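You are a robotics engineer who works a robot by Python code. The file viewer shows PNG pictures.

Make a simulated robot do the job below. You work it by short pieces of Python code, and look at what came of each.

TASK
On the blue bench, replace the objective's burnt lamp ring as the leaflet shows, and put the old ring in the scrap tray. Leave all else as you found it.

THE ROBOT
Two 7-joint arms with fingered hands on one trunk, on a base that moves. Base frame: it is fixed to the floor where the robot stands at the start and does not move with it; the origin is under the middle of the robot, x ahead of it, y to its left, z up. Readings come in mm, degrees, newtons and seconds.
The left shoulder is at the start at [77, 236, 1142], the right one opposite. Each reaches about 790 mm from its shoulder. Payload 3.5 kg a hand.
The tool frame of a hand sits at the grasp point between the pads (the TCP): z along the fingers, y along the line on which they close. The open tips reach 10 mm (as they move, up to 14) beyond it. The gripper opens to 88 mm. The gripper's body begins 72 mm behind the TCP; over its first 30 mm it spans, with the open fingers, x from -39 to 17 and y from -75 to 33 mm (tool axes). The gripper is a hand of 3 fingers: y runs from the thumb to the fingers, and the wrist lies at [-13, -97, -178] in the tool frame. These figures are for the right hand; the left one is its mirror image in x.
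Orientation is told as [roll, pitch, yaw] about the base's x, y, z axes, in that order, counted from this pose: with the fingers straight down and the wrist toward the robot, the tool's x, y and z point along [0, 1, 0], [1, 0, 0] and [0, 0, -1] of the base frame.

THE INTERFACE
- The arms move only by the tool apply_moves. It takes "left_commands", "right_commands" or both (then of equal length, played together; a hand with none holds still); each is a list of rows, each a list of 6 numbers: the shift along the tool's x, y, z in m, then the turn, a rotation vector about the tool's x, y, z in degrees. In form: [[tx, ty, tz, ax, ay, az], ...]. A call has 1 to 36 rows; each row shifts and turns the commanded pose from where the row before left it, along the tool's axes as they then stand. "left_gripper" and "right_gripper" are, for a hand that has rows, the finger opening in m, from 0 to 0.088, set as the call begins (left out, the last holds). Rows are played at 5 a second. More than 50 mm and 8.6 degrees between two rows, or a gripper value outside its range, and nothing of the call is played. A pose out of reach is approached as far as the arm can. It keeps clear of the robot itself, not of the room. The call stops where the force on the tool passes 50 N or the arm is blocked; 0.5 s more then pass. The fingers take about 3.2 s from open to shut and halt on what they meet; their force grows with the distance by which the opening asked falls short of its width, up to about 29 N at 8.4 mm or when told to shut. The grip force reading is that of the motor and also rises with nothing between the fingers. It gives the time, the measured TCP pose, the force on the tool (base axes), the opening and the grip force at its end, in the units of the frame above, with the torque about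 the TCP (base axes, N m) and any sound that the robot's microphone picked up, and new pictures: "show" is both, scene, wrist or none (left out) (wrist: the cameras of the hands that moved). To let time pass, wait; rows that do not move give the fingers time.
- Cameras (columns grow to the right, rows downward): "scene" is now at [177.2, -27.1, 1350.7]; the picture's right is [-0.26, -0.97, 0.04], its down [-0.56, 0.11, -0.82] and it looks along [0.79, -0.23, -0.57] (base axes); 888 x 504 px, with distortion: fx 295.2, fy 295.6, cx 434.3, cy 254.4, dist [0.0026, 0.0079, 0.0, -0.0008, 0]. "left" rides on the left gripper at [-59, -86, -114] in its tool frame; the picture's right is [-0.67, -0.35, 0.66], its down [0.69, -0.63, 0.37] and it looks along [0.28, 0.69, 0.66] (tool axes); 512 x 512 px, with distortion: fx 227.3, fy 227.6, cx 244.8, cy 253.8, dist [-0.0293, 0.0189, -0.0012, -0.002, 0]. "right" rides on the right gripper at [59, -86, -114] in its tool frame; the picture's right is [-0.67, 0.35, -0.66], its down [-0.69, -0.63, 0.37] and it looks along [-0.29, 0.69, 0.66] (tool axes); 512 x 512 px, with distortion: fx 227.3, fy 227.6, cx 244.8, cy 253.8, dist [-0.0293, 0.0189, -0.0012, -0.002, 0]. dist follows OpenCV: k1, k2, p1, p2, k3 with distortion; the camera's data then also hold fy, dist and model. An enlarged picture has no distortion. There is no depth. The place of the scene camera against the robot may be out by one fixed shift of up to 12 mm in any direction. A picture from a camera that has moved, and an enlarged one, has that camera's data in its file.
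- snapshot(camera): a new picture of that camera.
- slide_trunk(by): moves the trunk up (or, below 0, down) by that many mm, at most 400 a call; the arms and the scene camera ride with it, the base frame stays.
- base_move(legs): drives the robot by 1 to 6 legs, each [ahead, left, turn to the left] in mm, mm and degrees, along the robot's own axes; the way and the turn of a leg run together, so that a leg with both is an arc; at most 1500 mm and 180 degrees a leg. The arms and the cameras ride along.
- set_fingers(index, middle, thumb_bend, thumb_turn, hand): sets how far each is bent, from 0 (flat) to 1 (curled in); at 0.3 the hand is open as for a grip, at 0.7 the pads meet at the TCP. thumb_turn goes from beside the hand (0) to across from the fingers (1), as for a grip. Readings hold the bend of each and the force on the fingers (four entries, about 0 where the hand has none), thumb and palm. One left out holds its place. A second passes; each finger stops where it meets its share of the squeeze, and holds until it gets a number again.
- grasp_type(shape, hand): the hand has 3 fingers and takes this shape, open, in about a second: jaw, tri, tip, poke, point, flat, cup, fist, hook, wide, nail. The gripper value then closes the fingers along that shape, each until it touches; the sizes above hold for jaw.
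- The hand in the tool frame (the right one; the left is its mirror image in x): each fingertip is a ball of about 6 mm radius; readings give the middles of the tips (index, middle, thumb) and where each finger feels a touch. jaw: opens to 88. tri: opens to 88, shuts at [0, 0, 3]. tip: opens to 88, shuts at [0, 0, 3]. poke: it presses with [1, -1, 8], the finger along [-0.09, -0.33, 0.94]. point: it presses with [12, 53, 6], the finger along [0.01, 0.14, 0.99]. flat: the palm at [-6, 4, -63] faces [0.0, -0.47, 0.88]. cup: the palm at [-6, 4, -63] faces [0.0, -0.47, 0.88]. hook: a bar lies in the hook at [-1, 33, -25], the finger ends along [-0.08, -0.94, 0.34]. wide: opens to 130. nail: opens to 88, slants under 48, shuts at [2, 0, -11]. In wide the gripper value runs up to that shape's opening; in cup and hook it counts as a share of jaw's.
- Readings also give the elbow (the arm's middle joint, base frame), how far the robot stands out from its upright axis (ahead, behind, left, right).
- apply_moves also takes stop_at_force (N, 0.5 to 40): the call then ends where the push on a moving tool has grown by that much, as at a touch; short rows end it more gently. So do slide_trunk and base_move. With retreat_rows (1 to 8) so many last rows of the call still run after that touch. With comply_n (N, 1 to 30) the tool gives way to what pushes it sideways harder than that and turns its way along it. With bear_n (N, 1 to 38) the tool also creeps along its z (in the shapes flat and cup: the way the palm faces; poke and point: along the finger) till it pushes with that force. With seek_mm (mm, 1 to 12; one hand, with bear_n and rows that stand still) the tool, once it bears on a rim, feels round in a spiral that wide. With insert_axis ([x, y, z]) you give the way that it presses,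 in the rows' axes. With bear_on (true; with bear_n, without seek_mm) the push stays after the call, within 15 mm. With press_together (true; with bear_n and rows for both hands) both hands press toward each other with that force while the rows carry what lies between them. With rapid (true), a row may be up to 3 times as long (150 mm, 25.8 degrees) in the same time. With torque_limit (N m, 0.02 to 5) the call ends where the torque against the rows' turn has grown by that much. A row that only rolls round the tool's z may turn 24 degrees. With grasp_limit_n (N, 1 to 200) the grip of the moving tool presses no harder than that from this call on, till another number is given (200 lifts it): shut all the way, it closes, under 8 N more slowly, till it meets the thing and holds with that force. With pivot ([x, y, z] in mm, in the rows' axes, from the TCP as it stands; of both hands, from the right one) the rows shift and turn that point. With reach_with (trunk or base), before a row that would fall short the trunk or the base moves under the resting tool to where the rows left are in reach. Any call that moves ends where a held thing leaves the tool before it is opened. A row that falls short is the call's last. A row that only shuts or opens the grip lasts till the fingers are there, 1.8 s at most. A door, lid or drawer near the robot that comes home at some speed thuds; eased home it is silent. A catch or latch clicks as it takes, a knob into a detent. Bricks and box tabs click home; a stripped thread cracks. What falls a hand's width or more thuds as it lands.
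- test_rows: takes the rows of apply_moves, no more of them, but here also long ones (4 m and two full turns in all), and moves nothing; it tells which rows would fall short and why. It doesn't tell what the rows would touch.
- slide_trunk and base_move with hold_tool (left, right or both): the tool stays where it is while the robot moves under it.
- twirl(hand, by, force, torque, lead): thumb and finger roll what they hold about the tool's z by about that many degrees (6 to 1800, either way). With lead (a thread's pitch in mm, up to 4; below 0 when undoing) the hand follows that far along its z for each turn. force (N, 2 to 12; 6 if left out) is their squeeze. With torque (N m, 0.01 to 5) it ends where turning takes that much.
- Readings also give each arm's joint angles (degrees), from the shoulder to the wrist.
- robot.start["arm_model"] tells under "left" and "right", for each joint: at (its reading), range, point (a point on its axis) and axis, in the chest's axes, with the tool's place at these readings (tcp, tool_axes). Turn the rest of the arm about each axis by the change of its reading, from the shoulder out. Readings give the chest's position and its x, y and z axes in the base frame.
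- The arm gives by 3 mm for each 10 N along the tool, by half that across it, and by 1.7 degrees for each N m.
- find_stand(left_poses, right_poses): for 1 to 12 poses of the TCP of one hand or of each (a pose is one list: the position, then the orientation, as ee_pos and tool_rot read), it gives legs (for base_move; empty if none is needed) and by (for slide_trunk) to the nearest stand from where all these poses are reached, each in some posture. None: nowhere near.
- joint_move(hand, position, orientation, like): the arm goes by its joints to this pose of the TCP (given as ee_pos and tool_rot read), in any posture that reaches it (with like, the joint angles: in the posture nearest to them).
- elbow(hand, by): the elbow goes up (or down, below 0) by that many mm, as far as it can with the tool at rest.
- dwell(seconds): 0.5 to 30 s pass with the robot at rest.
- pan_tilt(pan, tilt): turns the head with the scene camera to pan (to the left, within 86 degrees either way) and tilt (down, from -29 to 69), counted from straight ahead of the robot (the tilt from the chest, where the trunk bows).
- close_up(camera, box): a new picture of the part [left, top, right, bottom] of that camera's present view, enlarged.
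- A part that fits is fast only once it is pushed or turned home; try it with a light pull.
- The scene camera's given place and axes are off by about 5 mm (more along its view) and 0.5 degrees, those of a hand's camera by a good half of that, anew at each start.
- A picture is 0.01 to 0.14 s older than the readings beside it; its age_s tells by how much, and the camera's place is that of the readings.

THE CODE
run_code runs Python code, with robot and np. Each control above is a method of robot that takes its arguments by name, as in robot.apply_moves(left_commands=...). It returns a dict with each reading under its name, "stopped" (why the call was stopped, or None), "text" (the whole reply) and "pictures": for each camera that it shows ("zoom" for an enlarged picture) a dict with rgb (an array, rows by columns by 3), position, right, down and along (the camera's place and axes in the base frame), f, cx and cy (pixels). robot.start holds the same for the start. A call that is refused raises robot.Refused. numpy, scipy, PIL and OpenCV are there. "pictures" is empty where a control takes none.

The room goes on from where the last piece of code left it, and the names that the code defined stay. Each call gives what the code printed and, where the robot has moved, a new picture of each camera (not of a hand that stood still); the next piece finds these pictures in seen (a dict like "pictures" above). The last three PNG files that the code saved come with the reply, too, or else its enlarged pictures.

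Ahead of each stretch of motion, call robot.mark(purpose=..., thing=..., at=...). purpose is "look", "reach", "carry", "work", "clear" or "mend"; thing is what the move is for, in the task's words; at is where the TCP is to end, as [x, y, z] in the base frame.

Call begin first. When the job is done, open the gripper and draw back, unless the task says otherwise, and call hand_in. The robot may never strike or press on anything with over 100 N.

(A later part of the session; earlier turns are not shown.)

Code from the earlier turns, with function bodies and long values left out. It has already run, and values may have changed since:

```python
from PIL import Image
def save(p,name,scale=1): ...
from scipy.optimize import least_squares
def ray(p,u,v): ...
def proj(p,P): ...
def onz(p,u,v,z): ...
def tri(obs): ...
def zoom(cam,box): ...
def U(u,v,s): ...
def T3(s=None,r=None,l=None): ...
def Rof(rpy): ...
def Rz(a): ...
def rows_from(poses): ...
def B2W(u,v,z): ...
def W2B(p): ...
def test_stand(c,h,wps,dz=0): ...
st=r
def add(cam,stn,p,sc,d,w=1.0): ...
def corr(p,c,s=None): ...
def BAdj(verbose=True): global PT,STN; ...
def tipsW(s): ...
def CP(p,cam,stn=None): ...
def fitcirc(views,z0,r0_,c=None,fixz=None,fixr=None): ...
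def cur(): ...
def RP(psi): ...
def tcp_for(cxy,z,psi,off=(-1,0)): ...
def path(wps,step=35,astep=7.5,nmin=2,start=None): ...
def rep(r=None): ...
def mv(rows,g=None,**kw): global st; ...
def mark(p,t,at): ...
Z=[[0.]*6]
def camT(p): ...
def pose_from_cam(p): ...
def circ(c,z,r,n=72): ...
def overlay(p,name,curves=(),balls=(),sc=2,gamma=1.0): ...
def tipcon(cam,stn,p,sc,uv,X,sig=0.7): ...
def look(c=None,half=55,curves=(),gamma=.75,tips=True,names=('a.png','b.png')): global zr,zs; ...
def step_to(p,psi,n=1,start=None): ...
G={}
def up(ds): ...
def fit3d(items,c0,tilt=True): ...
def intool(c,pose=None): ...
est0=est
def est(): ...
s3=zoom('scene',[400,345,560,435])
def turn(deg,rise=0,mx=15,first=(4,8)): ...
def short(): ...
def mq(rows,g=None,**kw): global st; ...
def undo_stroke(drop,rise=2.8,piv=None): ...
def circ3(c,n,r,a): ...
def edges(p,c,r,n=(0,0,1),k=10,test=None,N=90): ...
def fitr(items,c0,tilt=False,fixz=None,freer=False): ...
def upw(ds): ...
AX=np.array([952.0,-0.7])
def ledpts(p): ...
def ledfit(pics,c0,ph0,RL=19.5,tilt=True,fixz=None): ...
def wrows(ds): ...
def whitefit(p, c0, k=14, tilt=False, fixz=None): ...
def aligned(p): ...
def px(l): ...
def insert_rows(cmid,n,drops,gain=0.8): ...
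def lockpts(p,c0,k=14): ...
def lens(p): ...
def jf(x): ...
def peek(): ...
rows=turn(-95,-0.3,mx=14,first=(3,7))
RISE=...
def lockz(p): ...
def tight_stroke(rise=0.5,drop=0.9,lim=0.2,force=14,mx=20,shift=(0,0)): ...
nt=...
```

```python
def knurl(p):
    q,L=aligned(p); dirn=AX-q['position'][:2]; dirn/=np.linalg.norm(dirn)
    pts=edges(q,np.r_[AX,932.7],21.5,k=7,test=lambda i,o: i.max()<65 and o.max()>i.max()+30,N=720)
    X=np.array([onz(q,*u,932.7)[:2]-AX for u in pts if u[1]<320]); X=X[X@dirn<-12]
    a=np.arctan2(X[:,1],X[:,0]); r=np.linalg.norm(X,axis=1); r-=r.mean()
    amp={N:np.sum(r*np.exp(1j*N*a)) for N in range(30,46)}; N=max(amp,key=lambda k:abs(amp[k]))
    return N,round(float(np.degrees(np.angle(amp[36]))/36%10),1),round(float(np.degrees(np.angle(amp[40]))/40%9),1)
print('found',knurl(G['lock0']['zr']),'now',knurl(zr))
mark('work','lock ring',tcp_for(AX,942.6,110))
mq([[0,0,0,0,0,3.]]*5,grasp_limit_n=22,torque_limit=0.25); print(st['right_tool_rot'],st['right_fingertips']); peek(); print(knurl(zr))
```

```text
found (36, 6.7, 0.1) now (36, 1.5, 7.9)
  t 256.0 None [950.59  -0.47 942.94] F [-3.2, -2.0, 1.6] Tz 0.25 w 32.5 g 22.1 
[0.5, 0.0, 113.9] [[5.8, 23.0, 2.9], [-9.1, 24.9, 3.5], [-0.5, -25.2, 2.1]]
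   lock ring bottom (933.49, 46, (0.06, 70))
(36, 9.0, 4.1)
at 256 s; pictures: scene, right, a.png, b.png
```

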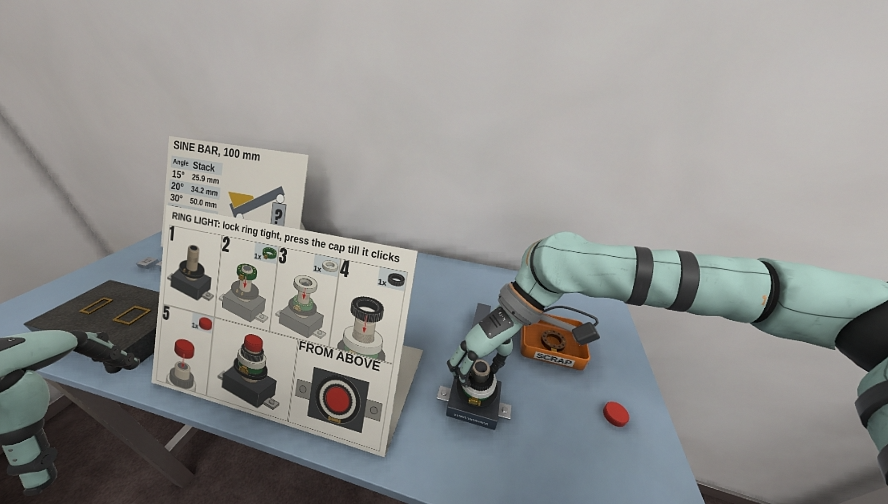

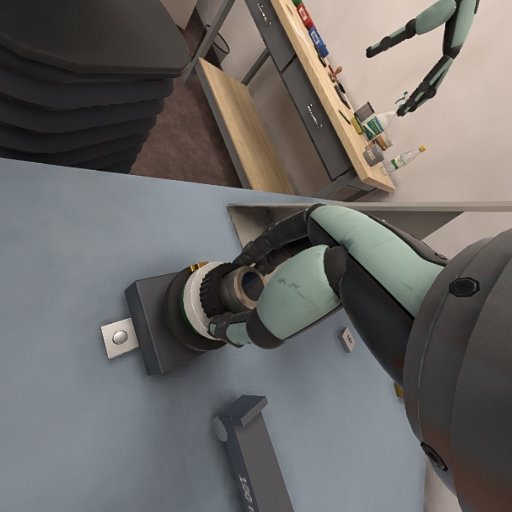

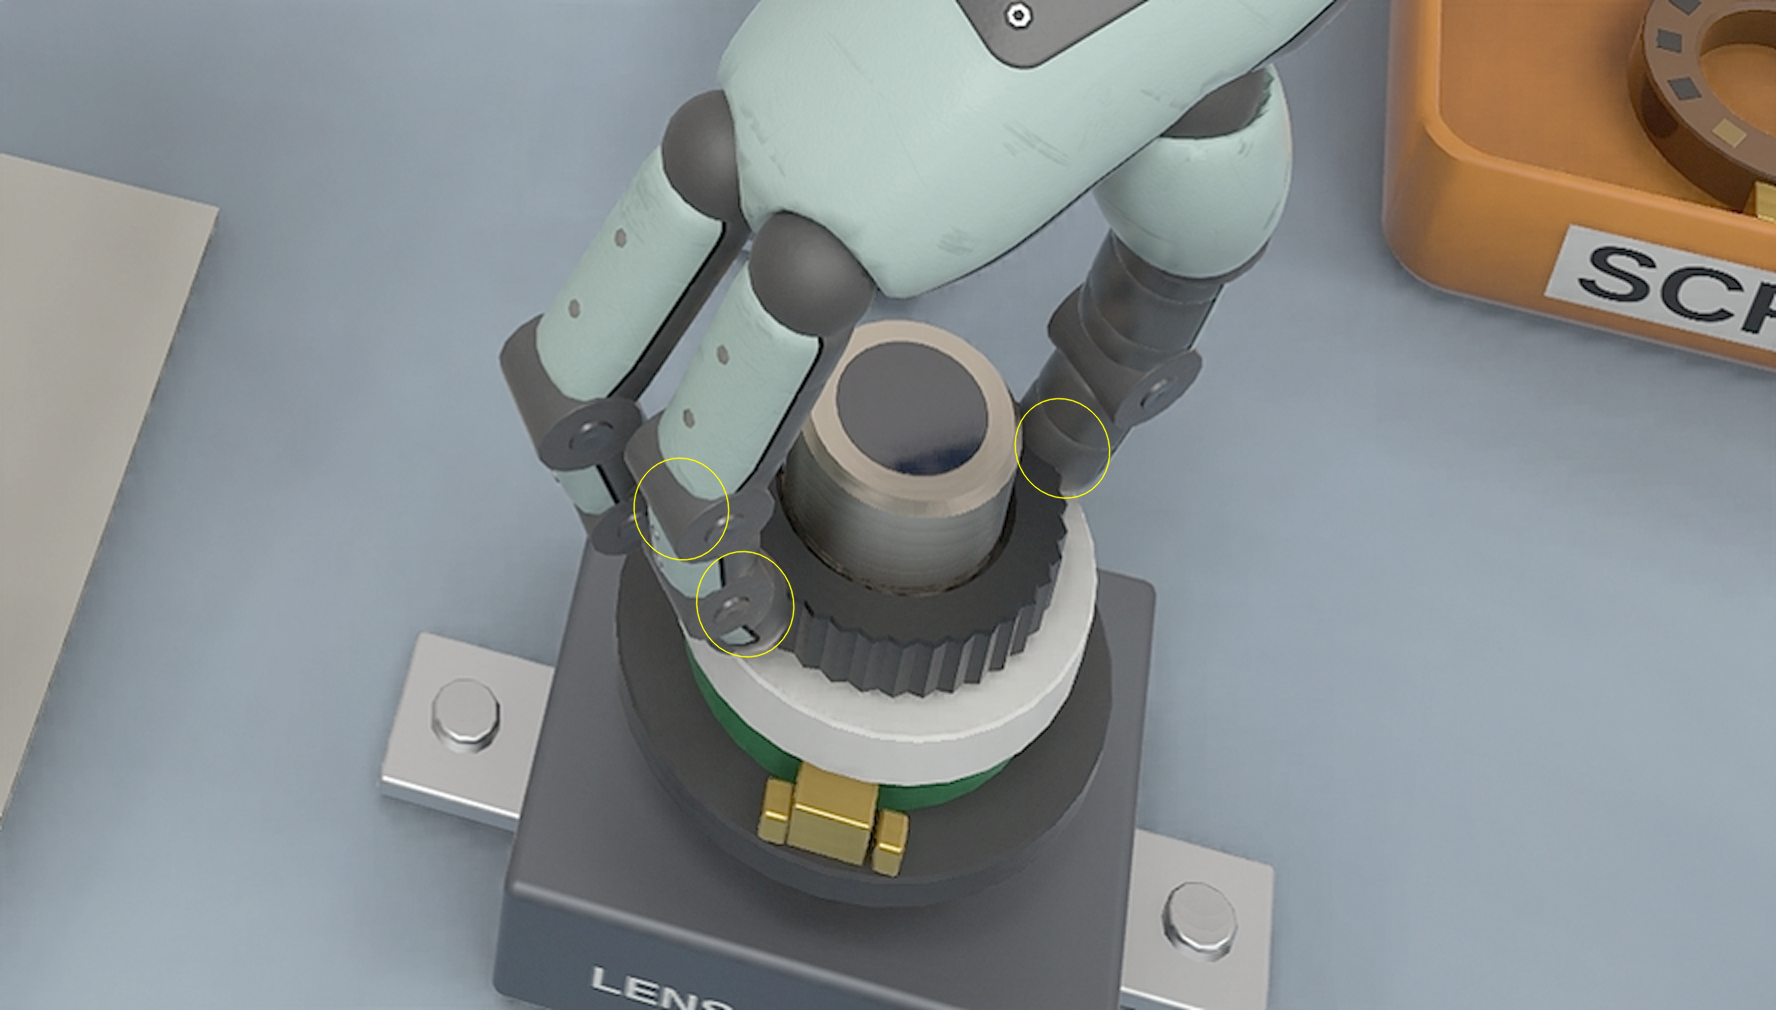

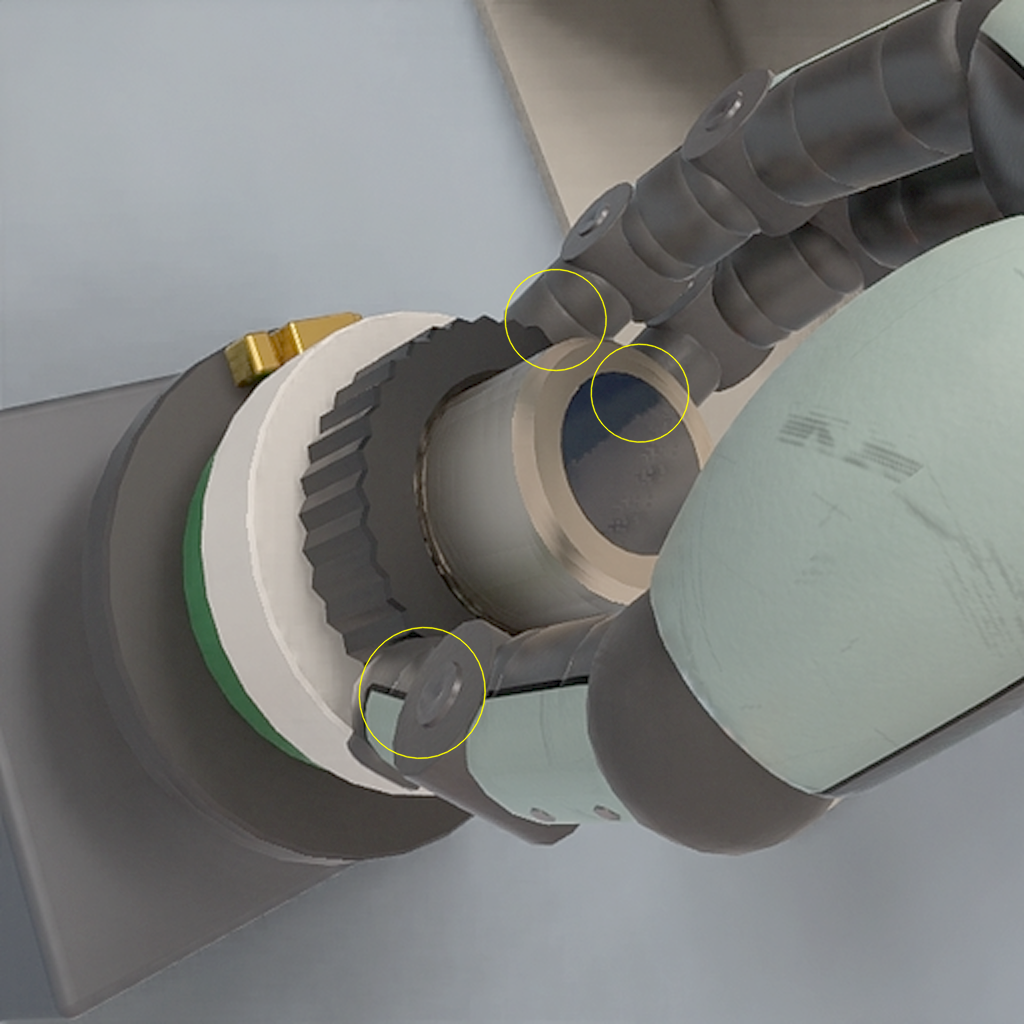

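```python
mark('work','lock ring',tcp_for(AX,942.6,105))
mq([[0,0,0,0,0,3.]]*6,torque_limit=0.2); print(st['right_tool_rot'],st['right_fingertips']); peek(); print(knurl(zr))
```

```text
t 257.5 None [949.39  -0.18 942.77] F [-4.3, -1.1, 0.6] Tz 0.37 w 32.1 g 21.9 
[0.6, -0.2, 96.1] [[5.8, 23.0, 2.9], [-9.1, 24.9, 3.5], [-0.5, -25.2, 2.1]]
   lock ring bottom (932.75, 46, (0.09, 68))
(36, 6.4, 0.2)
at 257 s; pictures: scene, right, a.png, b.png
```

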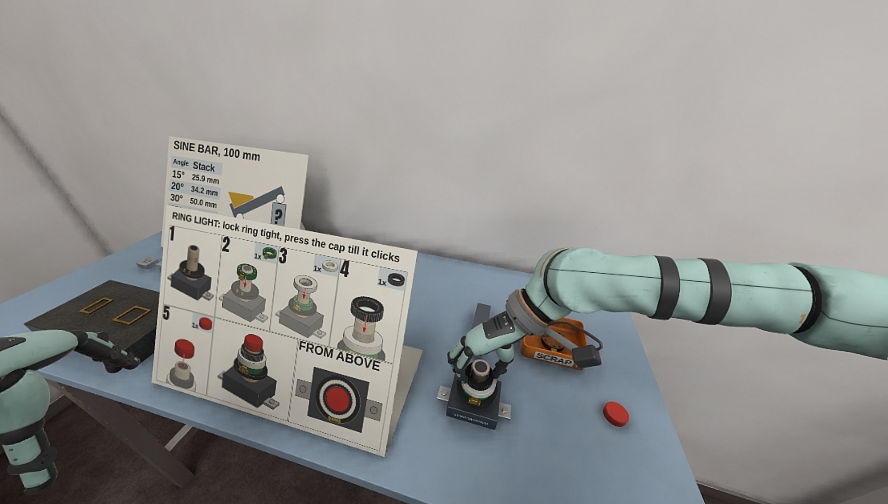

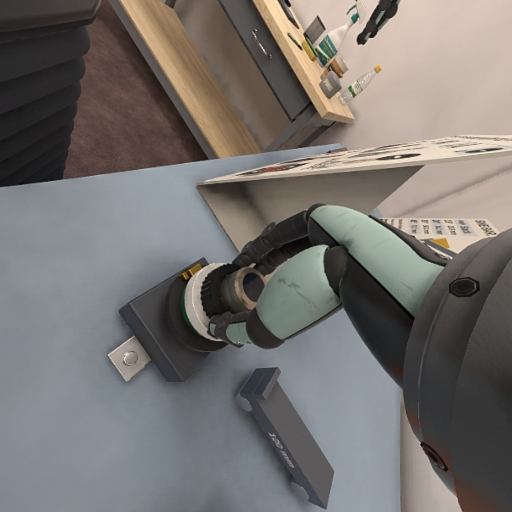

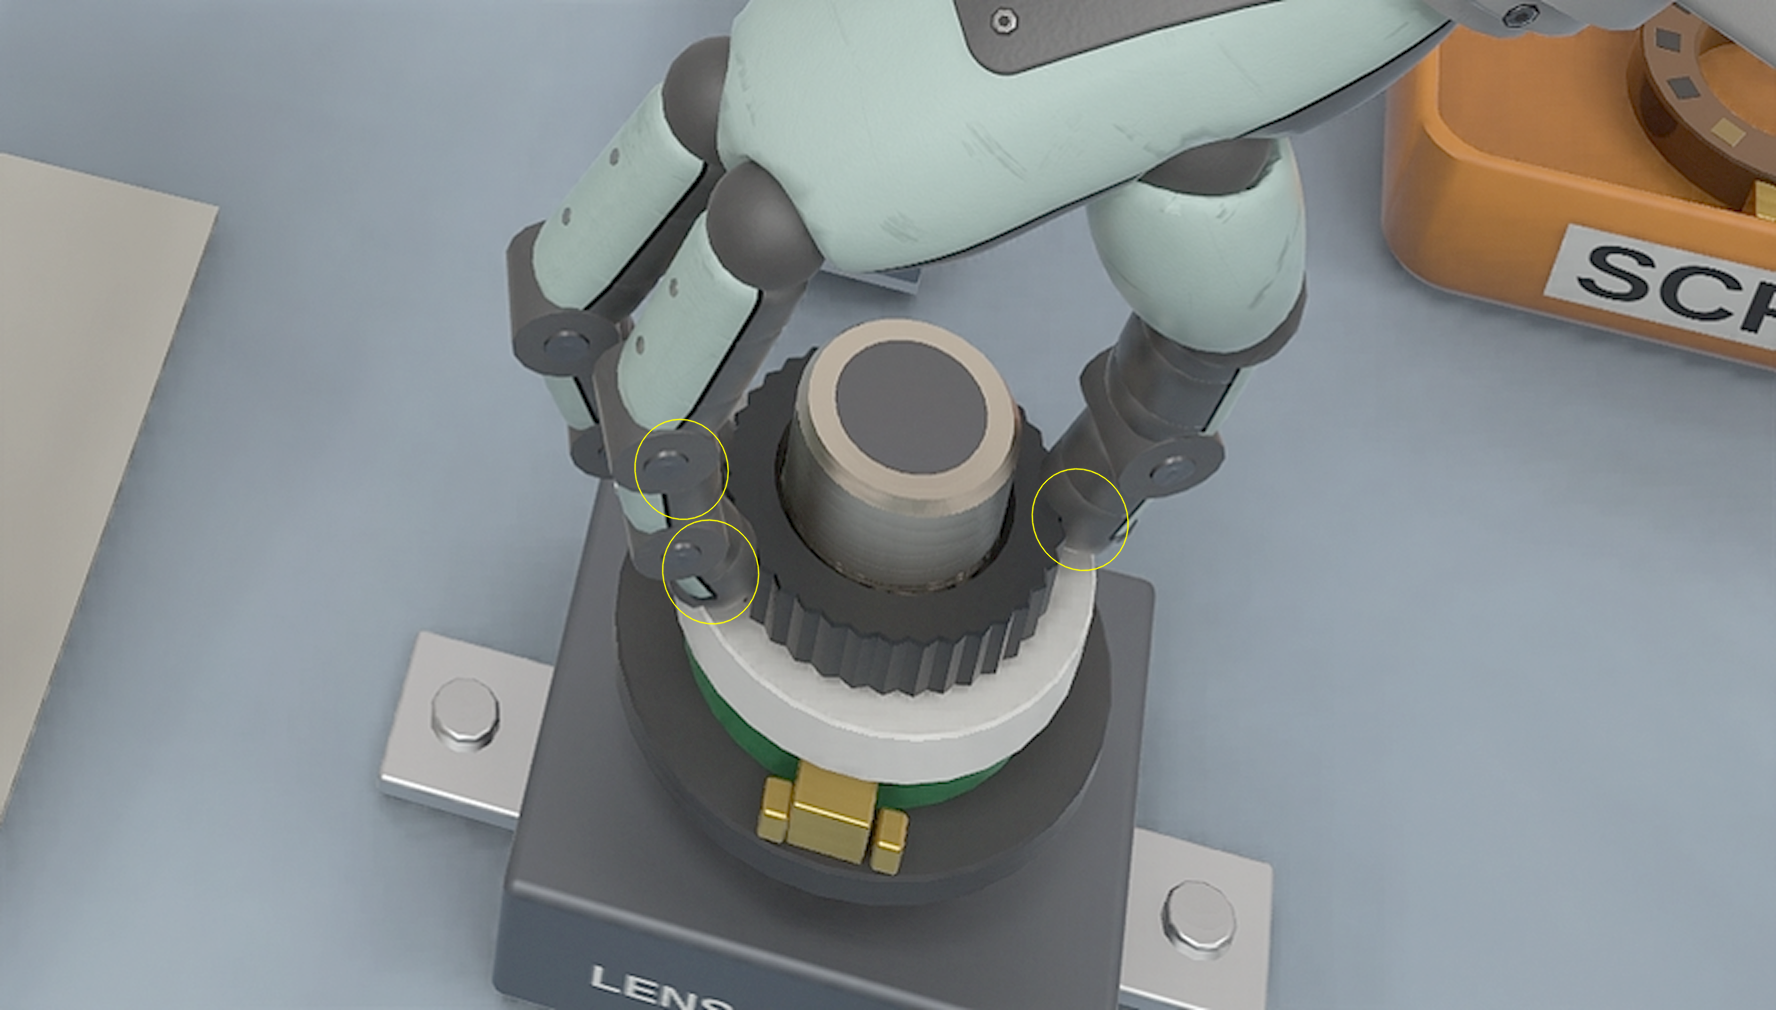

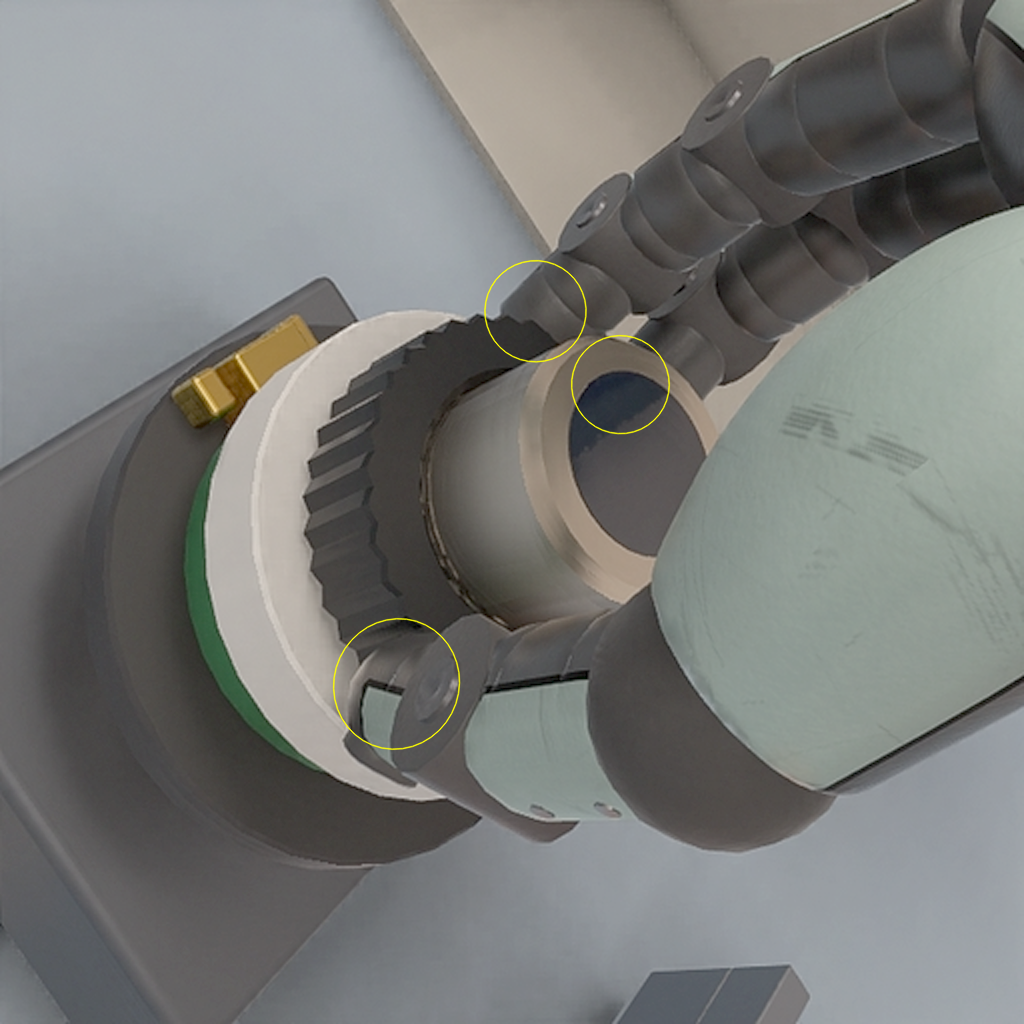

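```python
mq([[0,0,0,0,0,2.]]*4,torque_limit=0.18); print(st['right_tool_rot'],st['right_fingertips']); peek(); print(knurl(zr))
```

```text
t 258.5 None [948.93   0.16 942.52] F [-6.4, 0.1, 0.2] Tz 0.52 w 32.1 g 21.4 
[0.7, 0.3, 88.3] [[5.8, 23.0, 2.9], [-10.4, 22.6, 2.7], [-0.6, -24.0, 2.0]]
   lock ring bottom (933.03, 46, (0.06, 64))
(36, 10.0, 2.6)
at 258 s; pictures: scene, right, a.png, b.png
```

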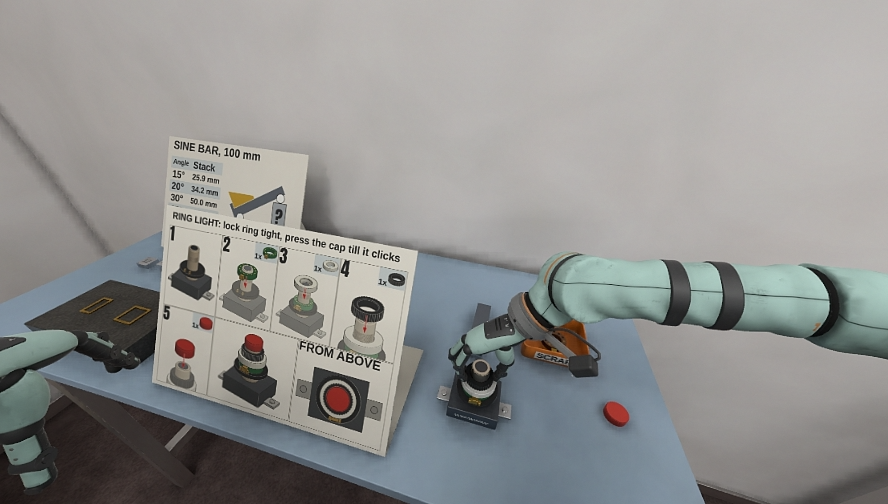

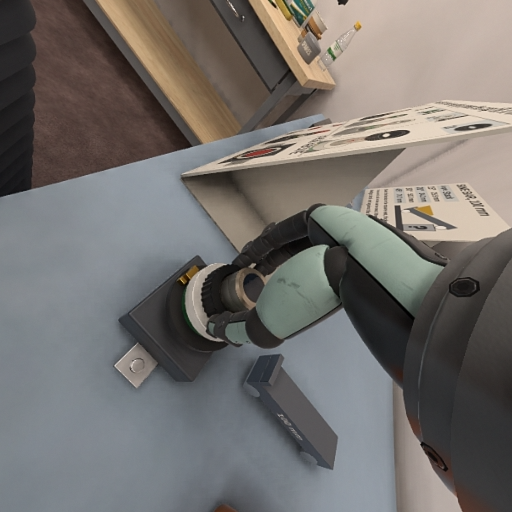

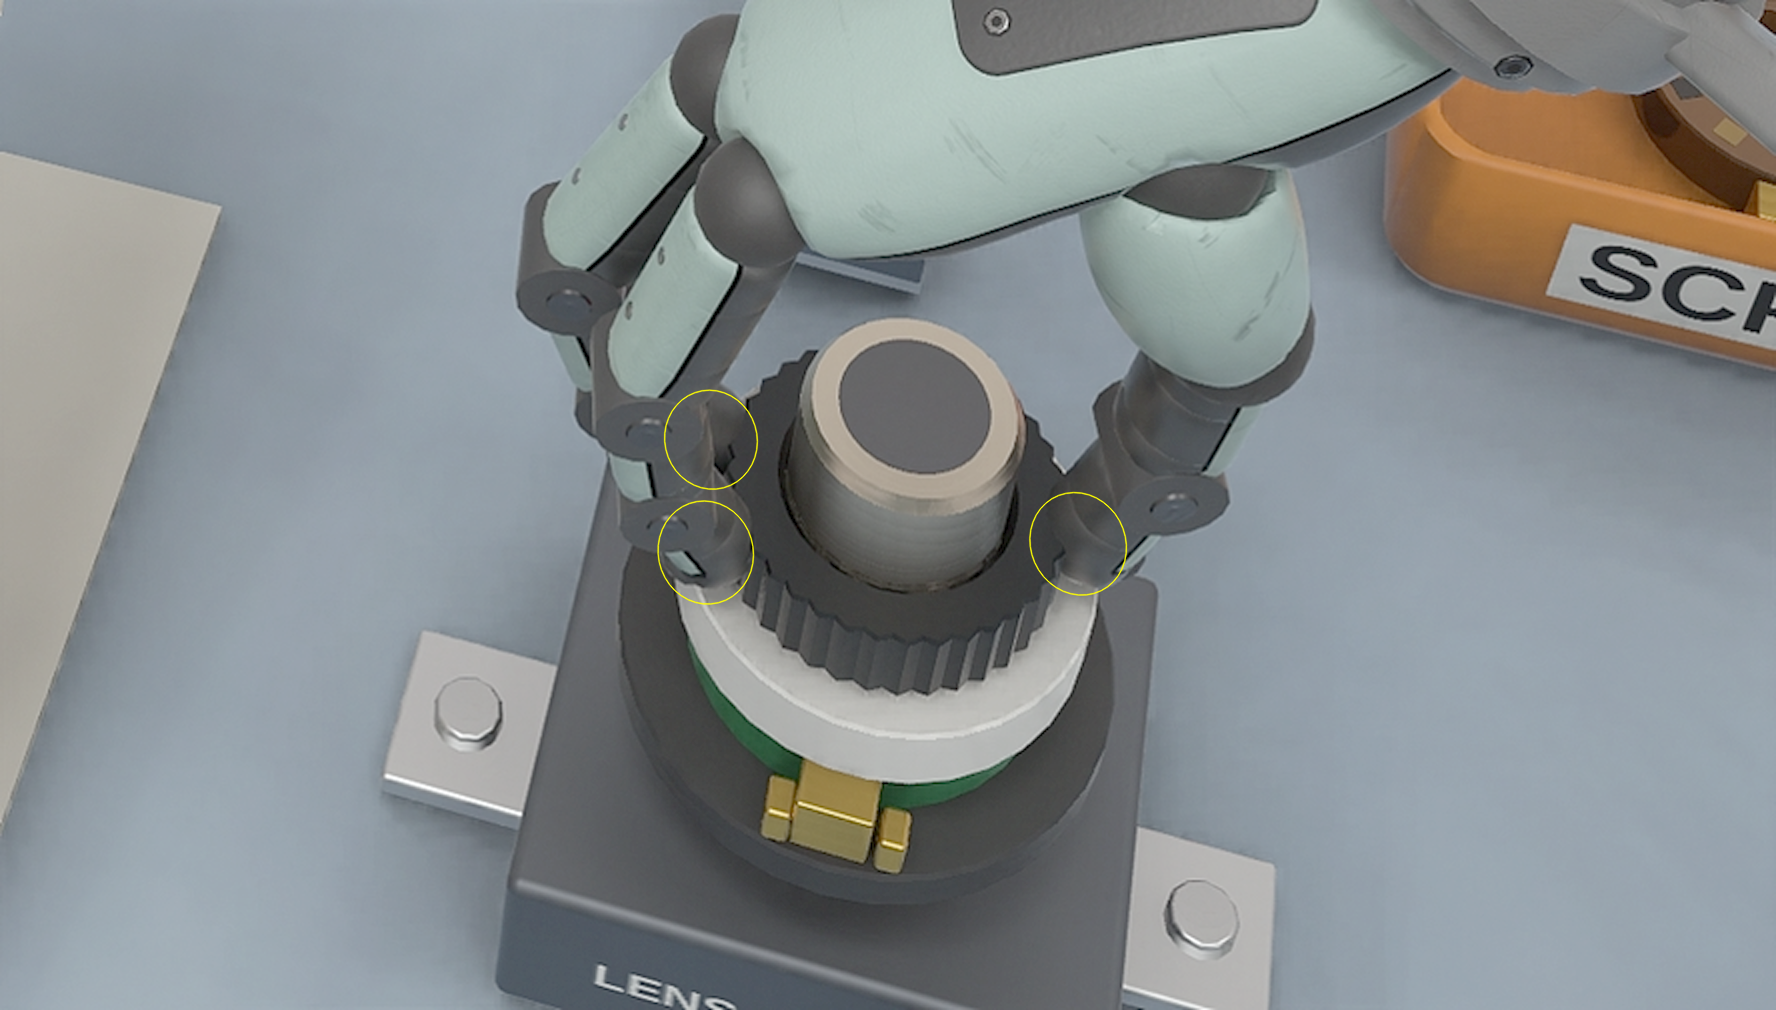

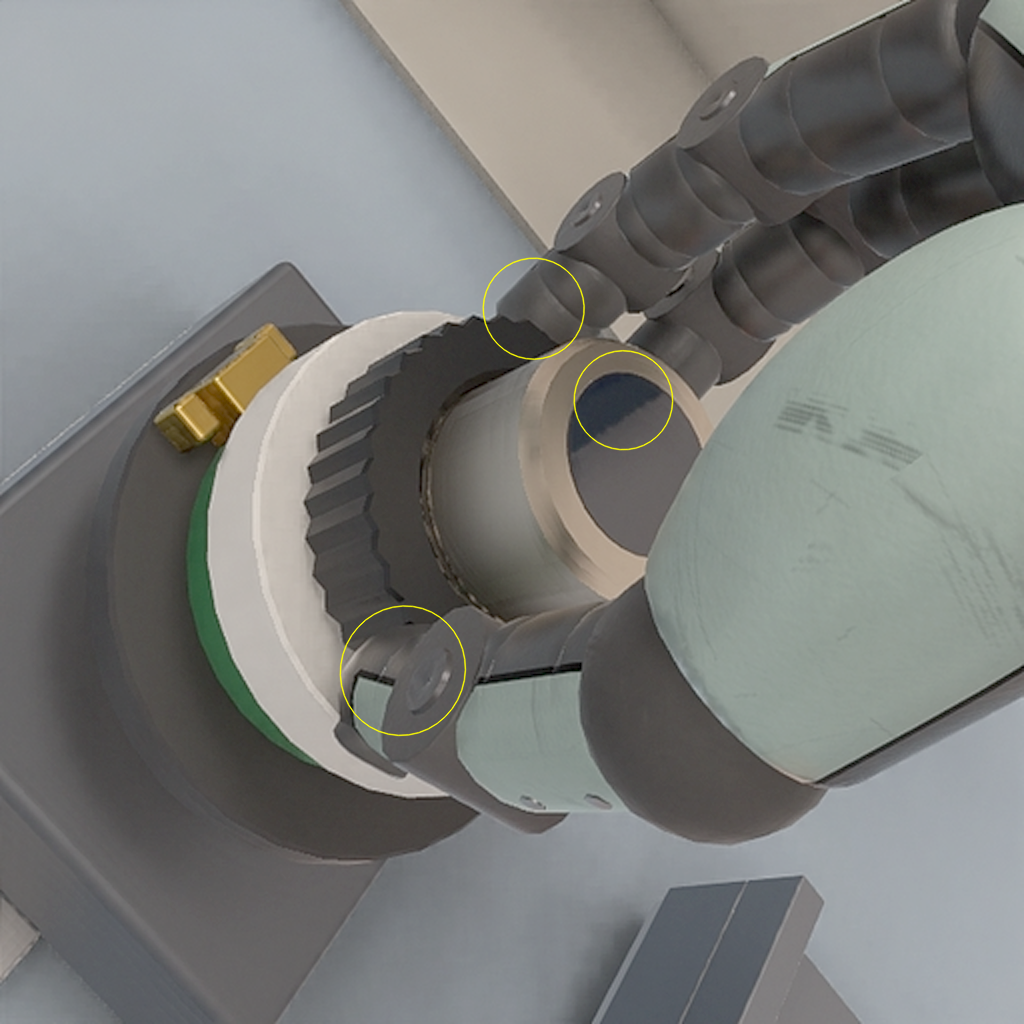

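```python
p0,e0=est()
mark('clear','lock ring',p0+[0,0,38])
mq(Z,g=56)
def cappts(p,c0,k=14):
    red=lambda v: v[0]>70 and v[0]>1.9*v[1]
    dirn=np.array(c0)[:2]-p['position'][:2]; dirn/=np.linalg.norm(dirn)
    bg=lambda v: (not red(v)) and v.min()>70 and v[2]>=v[1]-2
    ct=np.array(c0)-[0,0,.9]; cb_=np.array(c0)-[0,0,13.2]
    out=[q for q in edges(p,ct,17.4,k=k,test=lambda i,o: red(i) and bg(o)) if (onz(p,*q,ct[2])[:2]-c0[:2])@dirn>3]
    bot=[q for q in edges(p,cb_,17.4,k=k,test=lambda i,o: red(i) and not red(o) and o.min()>60) if (onz(p,*q,cb_[2])[:2]-c0[:2])@dirn<-4]
    return [(p,out,17.4,-.9),(p,bot,17.4,-13.2)]
sD=CP(zoom('scene',[540,370,690,455]),'scene'); c0=np.r_[G['cap_down']['pose'][0][:2]+[-4,2],873.2]
C=fitr(cappts(sD,c0,k=20),c0,fixz=873.2,freer=True); print(C)
assert C[3]<0.3 and np.linalg.norm(C[0]-c0)<8
p0,e0=est(); g=tcp_for(C[0],870.5,75,(-1.2,0))
mark('reach','red cap',g)
m1=p0+[1,0,36]; m2=p0+(g-p0)*0.35; m2[2]=982; m3=p0+(g-p0)*0.93; m3[2]=925
mv(path([(m1,98),(m2,88),(m3,77),(np.r_[g[:2],895],75)],step=42,start=(p0,e0))); print(est(),g)
look(np.r_[g[:2],875]); C2=fitr(cappts(zr,C[0]),C[0],fixz=873.2,freer=True); print(C2,intool(C2[0],est0()))
sE=CP(zoom('scene',[400,345,560,435]),'scene'); 
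a=np.asarray(s3['rgb'])[60:380,290:570]; b=np.asarray(sE['rgb'])[60:380,290:570]
Image.fromarray((255*(np.hstack([a,b])/255.)**.7).astype(np.uint8)).resize((1680,960),Image.LANCZOS).save('c.png')
```

```text
t 260.6 None [949.29   0.76 942.39] F [-0.27, -0.23, 0.62] Tz 0.01 w 56.5 g 0.1 
(array([ 952.63, -233.74,  873.2 ]), array([0., 0., 1.]), -0.18, 0.06, 77)
t 263.3 stopped: None
 pos [947.1, -233.0, 897.4] rot [-0.2, 0.3, 62.2] F [-0.5, -0.4, -0.4] T [0.01, -0.04, -0.01]
 w 56.8 g 0.1 ff [0.1, 0.0, 0.0, 0.0, 0.1, 0.0] tips [[5.8, 33.9, 4.4], [-8.8, 33.8, 4.2], [-0.3, -34.4, 2.4]]
 q [65.3, 120.5, -90.0, 125.2, 142.2, -27.5, -52.0] elbowB [ 782. -288. 1249.] chest [508.9, 42.9, 1136.3]
   right joints allow a turn about the tool's z of : [10.0, -230.0]
(array([ 947.11, -232.48,  896.81]), array([-0.2 ,  0.22, 62.19])) [ 951.56 -233.2   870.5 ]
(array([ 951.88, -232.48,  873.2 ]), array([0., 0., 1.]), -0.23, 0.05, 72) [-4.38  1.81 23.03]
at 263 s; pictures: scene, right, a.png, b.png, c.png
```

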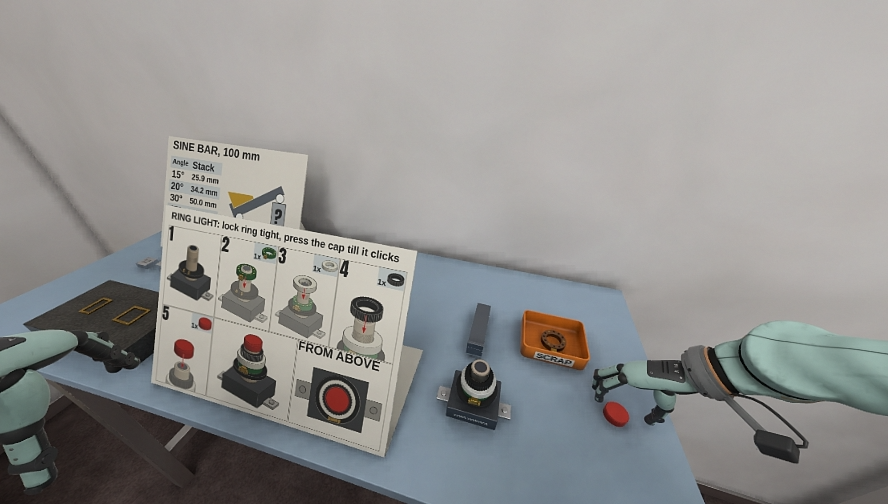

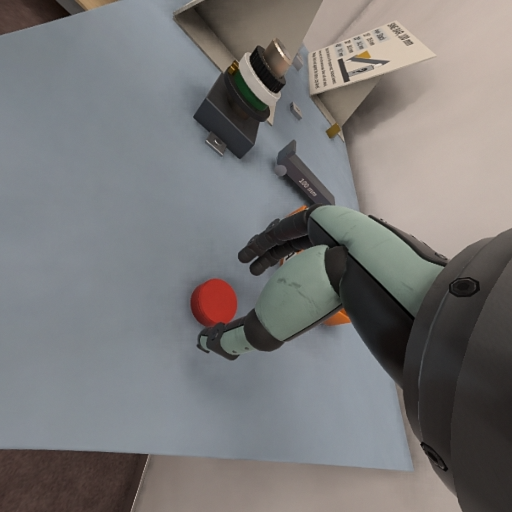

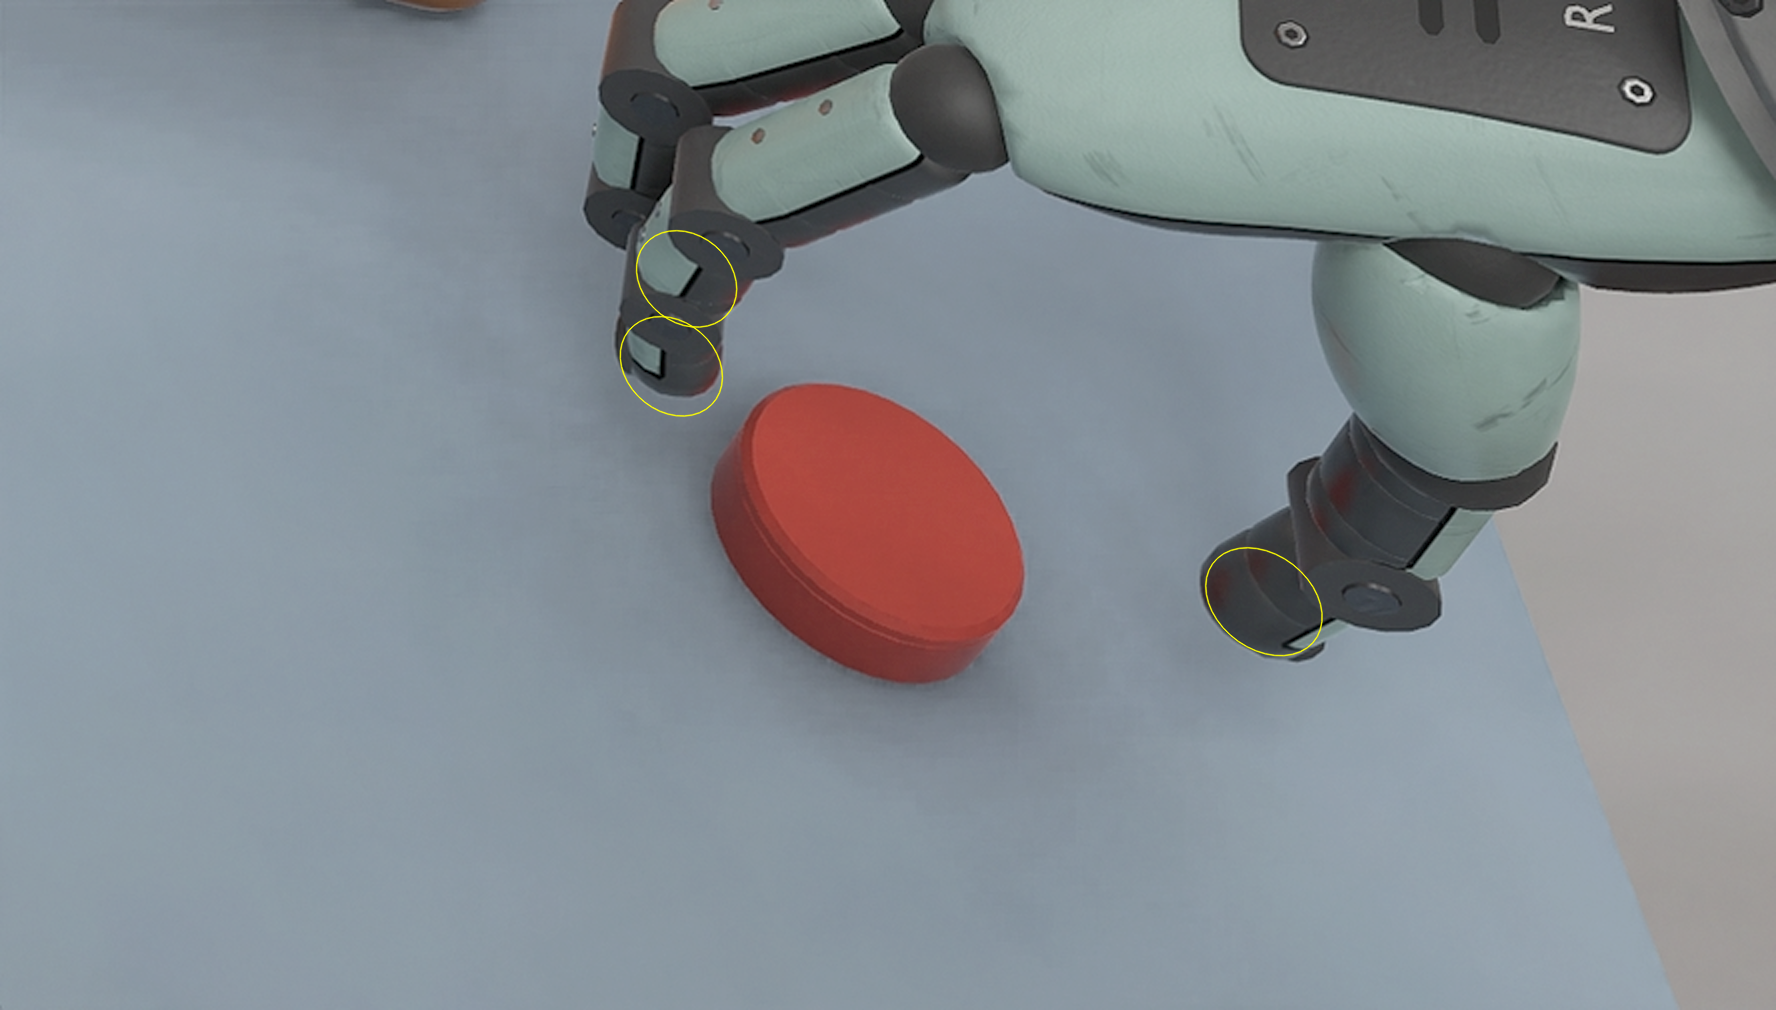

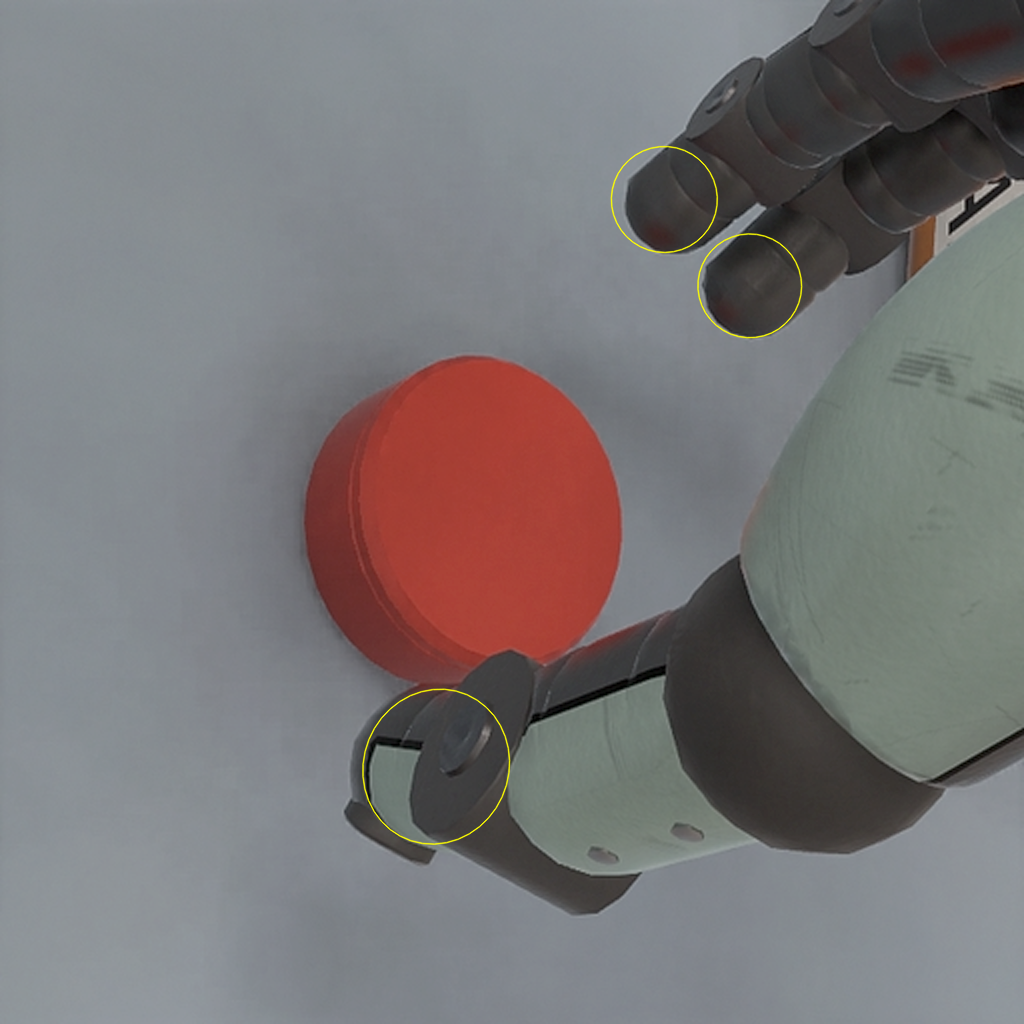

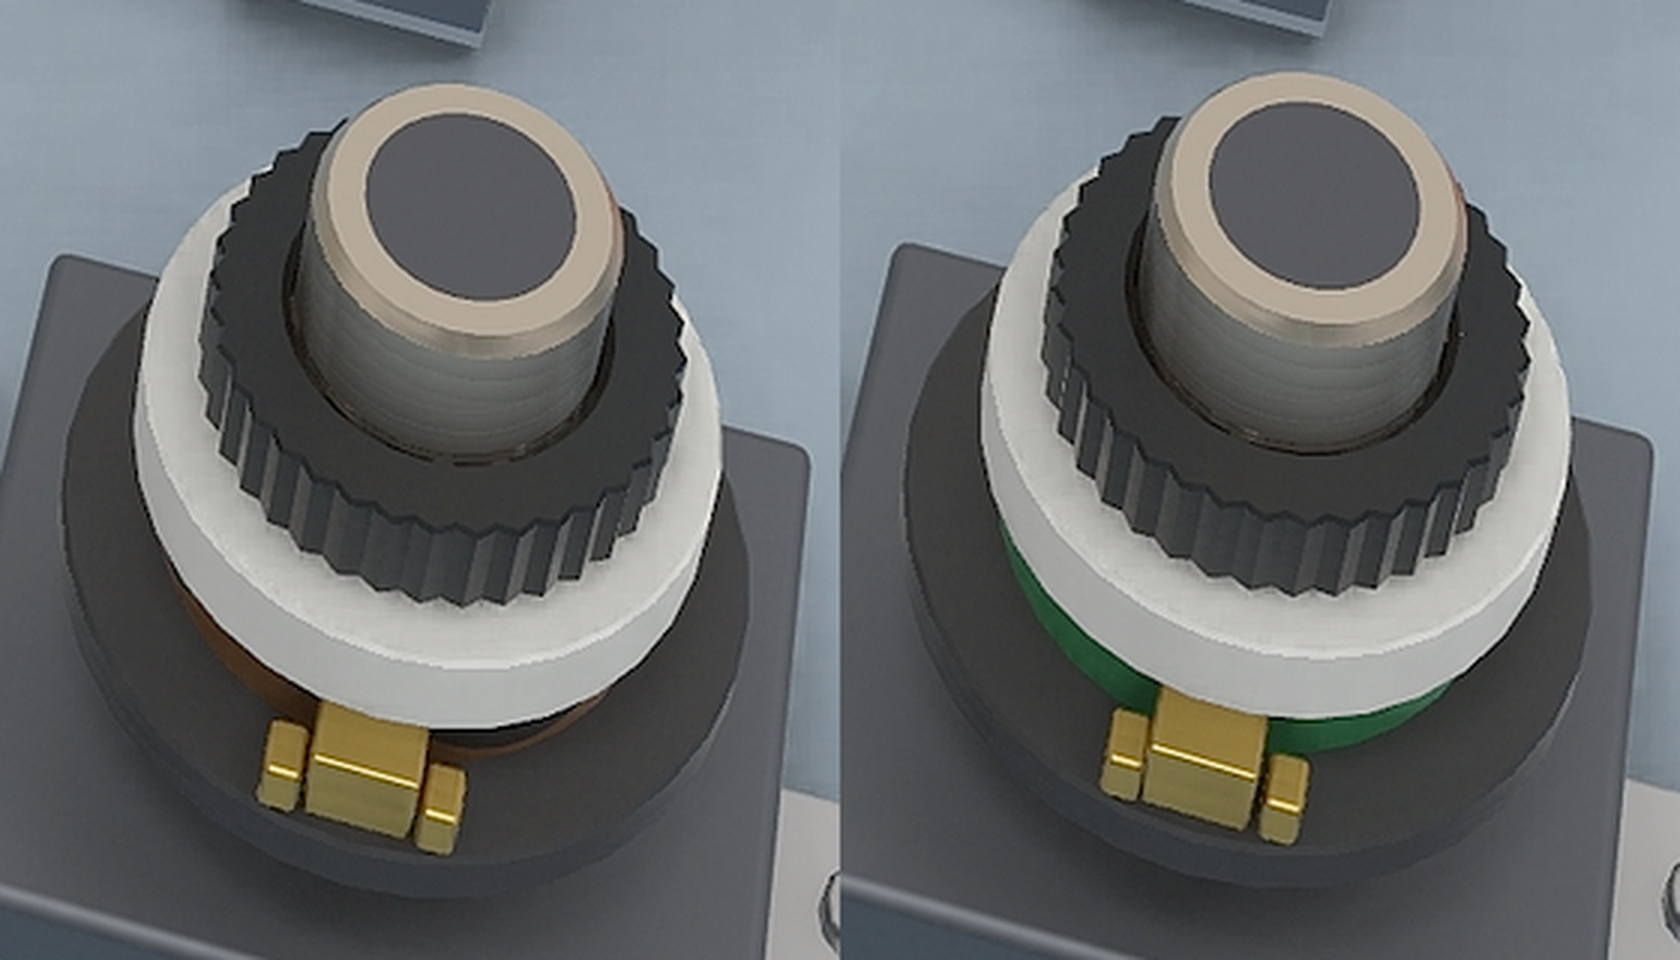

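```python
p0,e0=est0(); p0[2]=est()[0][2]
g=tcp_for(C2[0],870.4,75,(-1.3,-0.2))
mv(path([(g,75)],step=13,start=(p0,e0)),g=46); print(est(),g)
look(np.r_[g[:2],872],names=('c.png','d.png')); C3=fitr(cappts(zr,C[0]),C[0]); cT=intool(C3[0],est0()); print(C3,cT)
assert C3[3]<0.2 and abs(cT[0]+1.3)<4
dx=cT[0]+1.3
mv(([[float(dx)/1000,0,0,0,0,0]]+Z*6) if abs(dx)>0.8 else Z*2,g=0,grasp_limit_n=12); print(est())
assert st['right_grasp_force']>5 and st['right_gripper_width']>22
p0,e0=est(); g=tcp_for(AX+[.4,0],979,80,(-1.2,-0.3))
mark('carry','red cap',np.r_[g[:2],960])
m1=p0+[0,6,50]; m2=p0+(g-p0)*0.6; m2[2]=985
mv(path([(m1,75),(m2,78),(g+[0,-12,5],80),(g,80)],step=38,start=(p0,e0))); print(est(),g)
look(np.r_[AX,968],tips=False)
```

```text
t 264.5 stopped: None
 pos [951.9, -233.3, 871.8] rot [0.2, -0.3, 63.2] F [0.8, -0.2, 0.1] T [-0.01, 0.02, 0.02]
 w 45.0 g 0.1 ff [0.0, 0.4, 0.0, 0.0, 0.1, 0.1] tips [[4.9, 29.1, 4.3], [-9.3, 28.9, 2.4], [0.1, -28.5, 2.8]]
 q [65.0, 116.3, -93.7, 122.2, 145.5, -24.4, -59.7] elbowB [ 798. -284. 1234.] chest [508.9, 43.0, 1136.3]
   right_touch : [None, [-7.0, 28.3, 10.6], None]
   right joints allow a turn about the tool's z of : [10.0, -230.0]
(array([ 951.89, -232.98,  871.61]), array([ 0.23, -0.34, 63.21])) [ 950.8  -231.72  870.4 ]
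(array([ 952.94, -233.05,  874.31]), array([0., 0., 1.]), 0.0, 0.04, 35) [-1.1   0.15 -2.89]
t 266.1 stopped: None
 pos [951.8, -233.3, 871.8] rot [0.2, -0.3, 63.2] F [0.7, 0.4, 0.8] T [-0.02, -0.02, 0.02]
 w 26.9 g 11.9 ff [9.0, 3.3, 0.0, 0.1, 12.2, 0.1] tips [[5.2, 17.8, 2.8], [-9.4, 18.1, 2.7], [0.8, -21.8, 1.8]]
 q [65.0, 116.3, -93.7, 122.2, 145.5, -24.4, -59.6] elbowB [ 798. -284. 1234.] chest [508.9, 43.0, 1136.2]
   left_mean force : [0.02, 0.06, 0.03]
   right_mean force : [-0.16, -0.08, 1.3]
   right_touch : [[3.9, 15.5, 3.2], [-8.1, 14.3, 3.0], [0.7, -19.4, 1.6]]
   right joints allow a turn about the tool's z of : [10.0, -230.0]
(array([ 951.83, -233.01,  871.59]), array([ 0.24, -0.33, 63.2 ]))
t 268.7 stopped: None
 pos [950.0, 1.3, 975.7] rot [-0.3, 0.4, 68.8] F [0.5, -0.1, 0.2] T [0.01, 0.01, 0.0]
 w 26.5 g 11.9 ff [8.3, 4.0, 0.0, 0.0, 12.0, 0.0] tips [[5.2, 17.8, 2.8], [-9.5, 17.3, 2.2], [-1.3, -21.4, 2.1]]
 q [79.3, 87.5, -67.6, 132.2, 99.1, -54.7, 32.5] elbowB [ 911. -195. 1191.] chest [510.2, 41.7, 1135.6]
   right_touch : [[3.7, 14.6, 2.5], [-8.3, 13.6, 3.4], [0.8, -18.2, 1.7]]
   right joints allow a turn about the tool's z of : [90.0, -90.0]
(array([949.65,   0.54, 975.13]), array([-0.32,  0.38, 68.75])) [951.39   0.02 979.  ]
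at 269 s; pictures: scene, right, d.png, a.png, b.png
```

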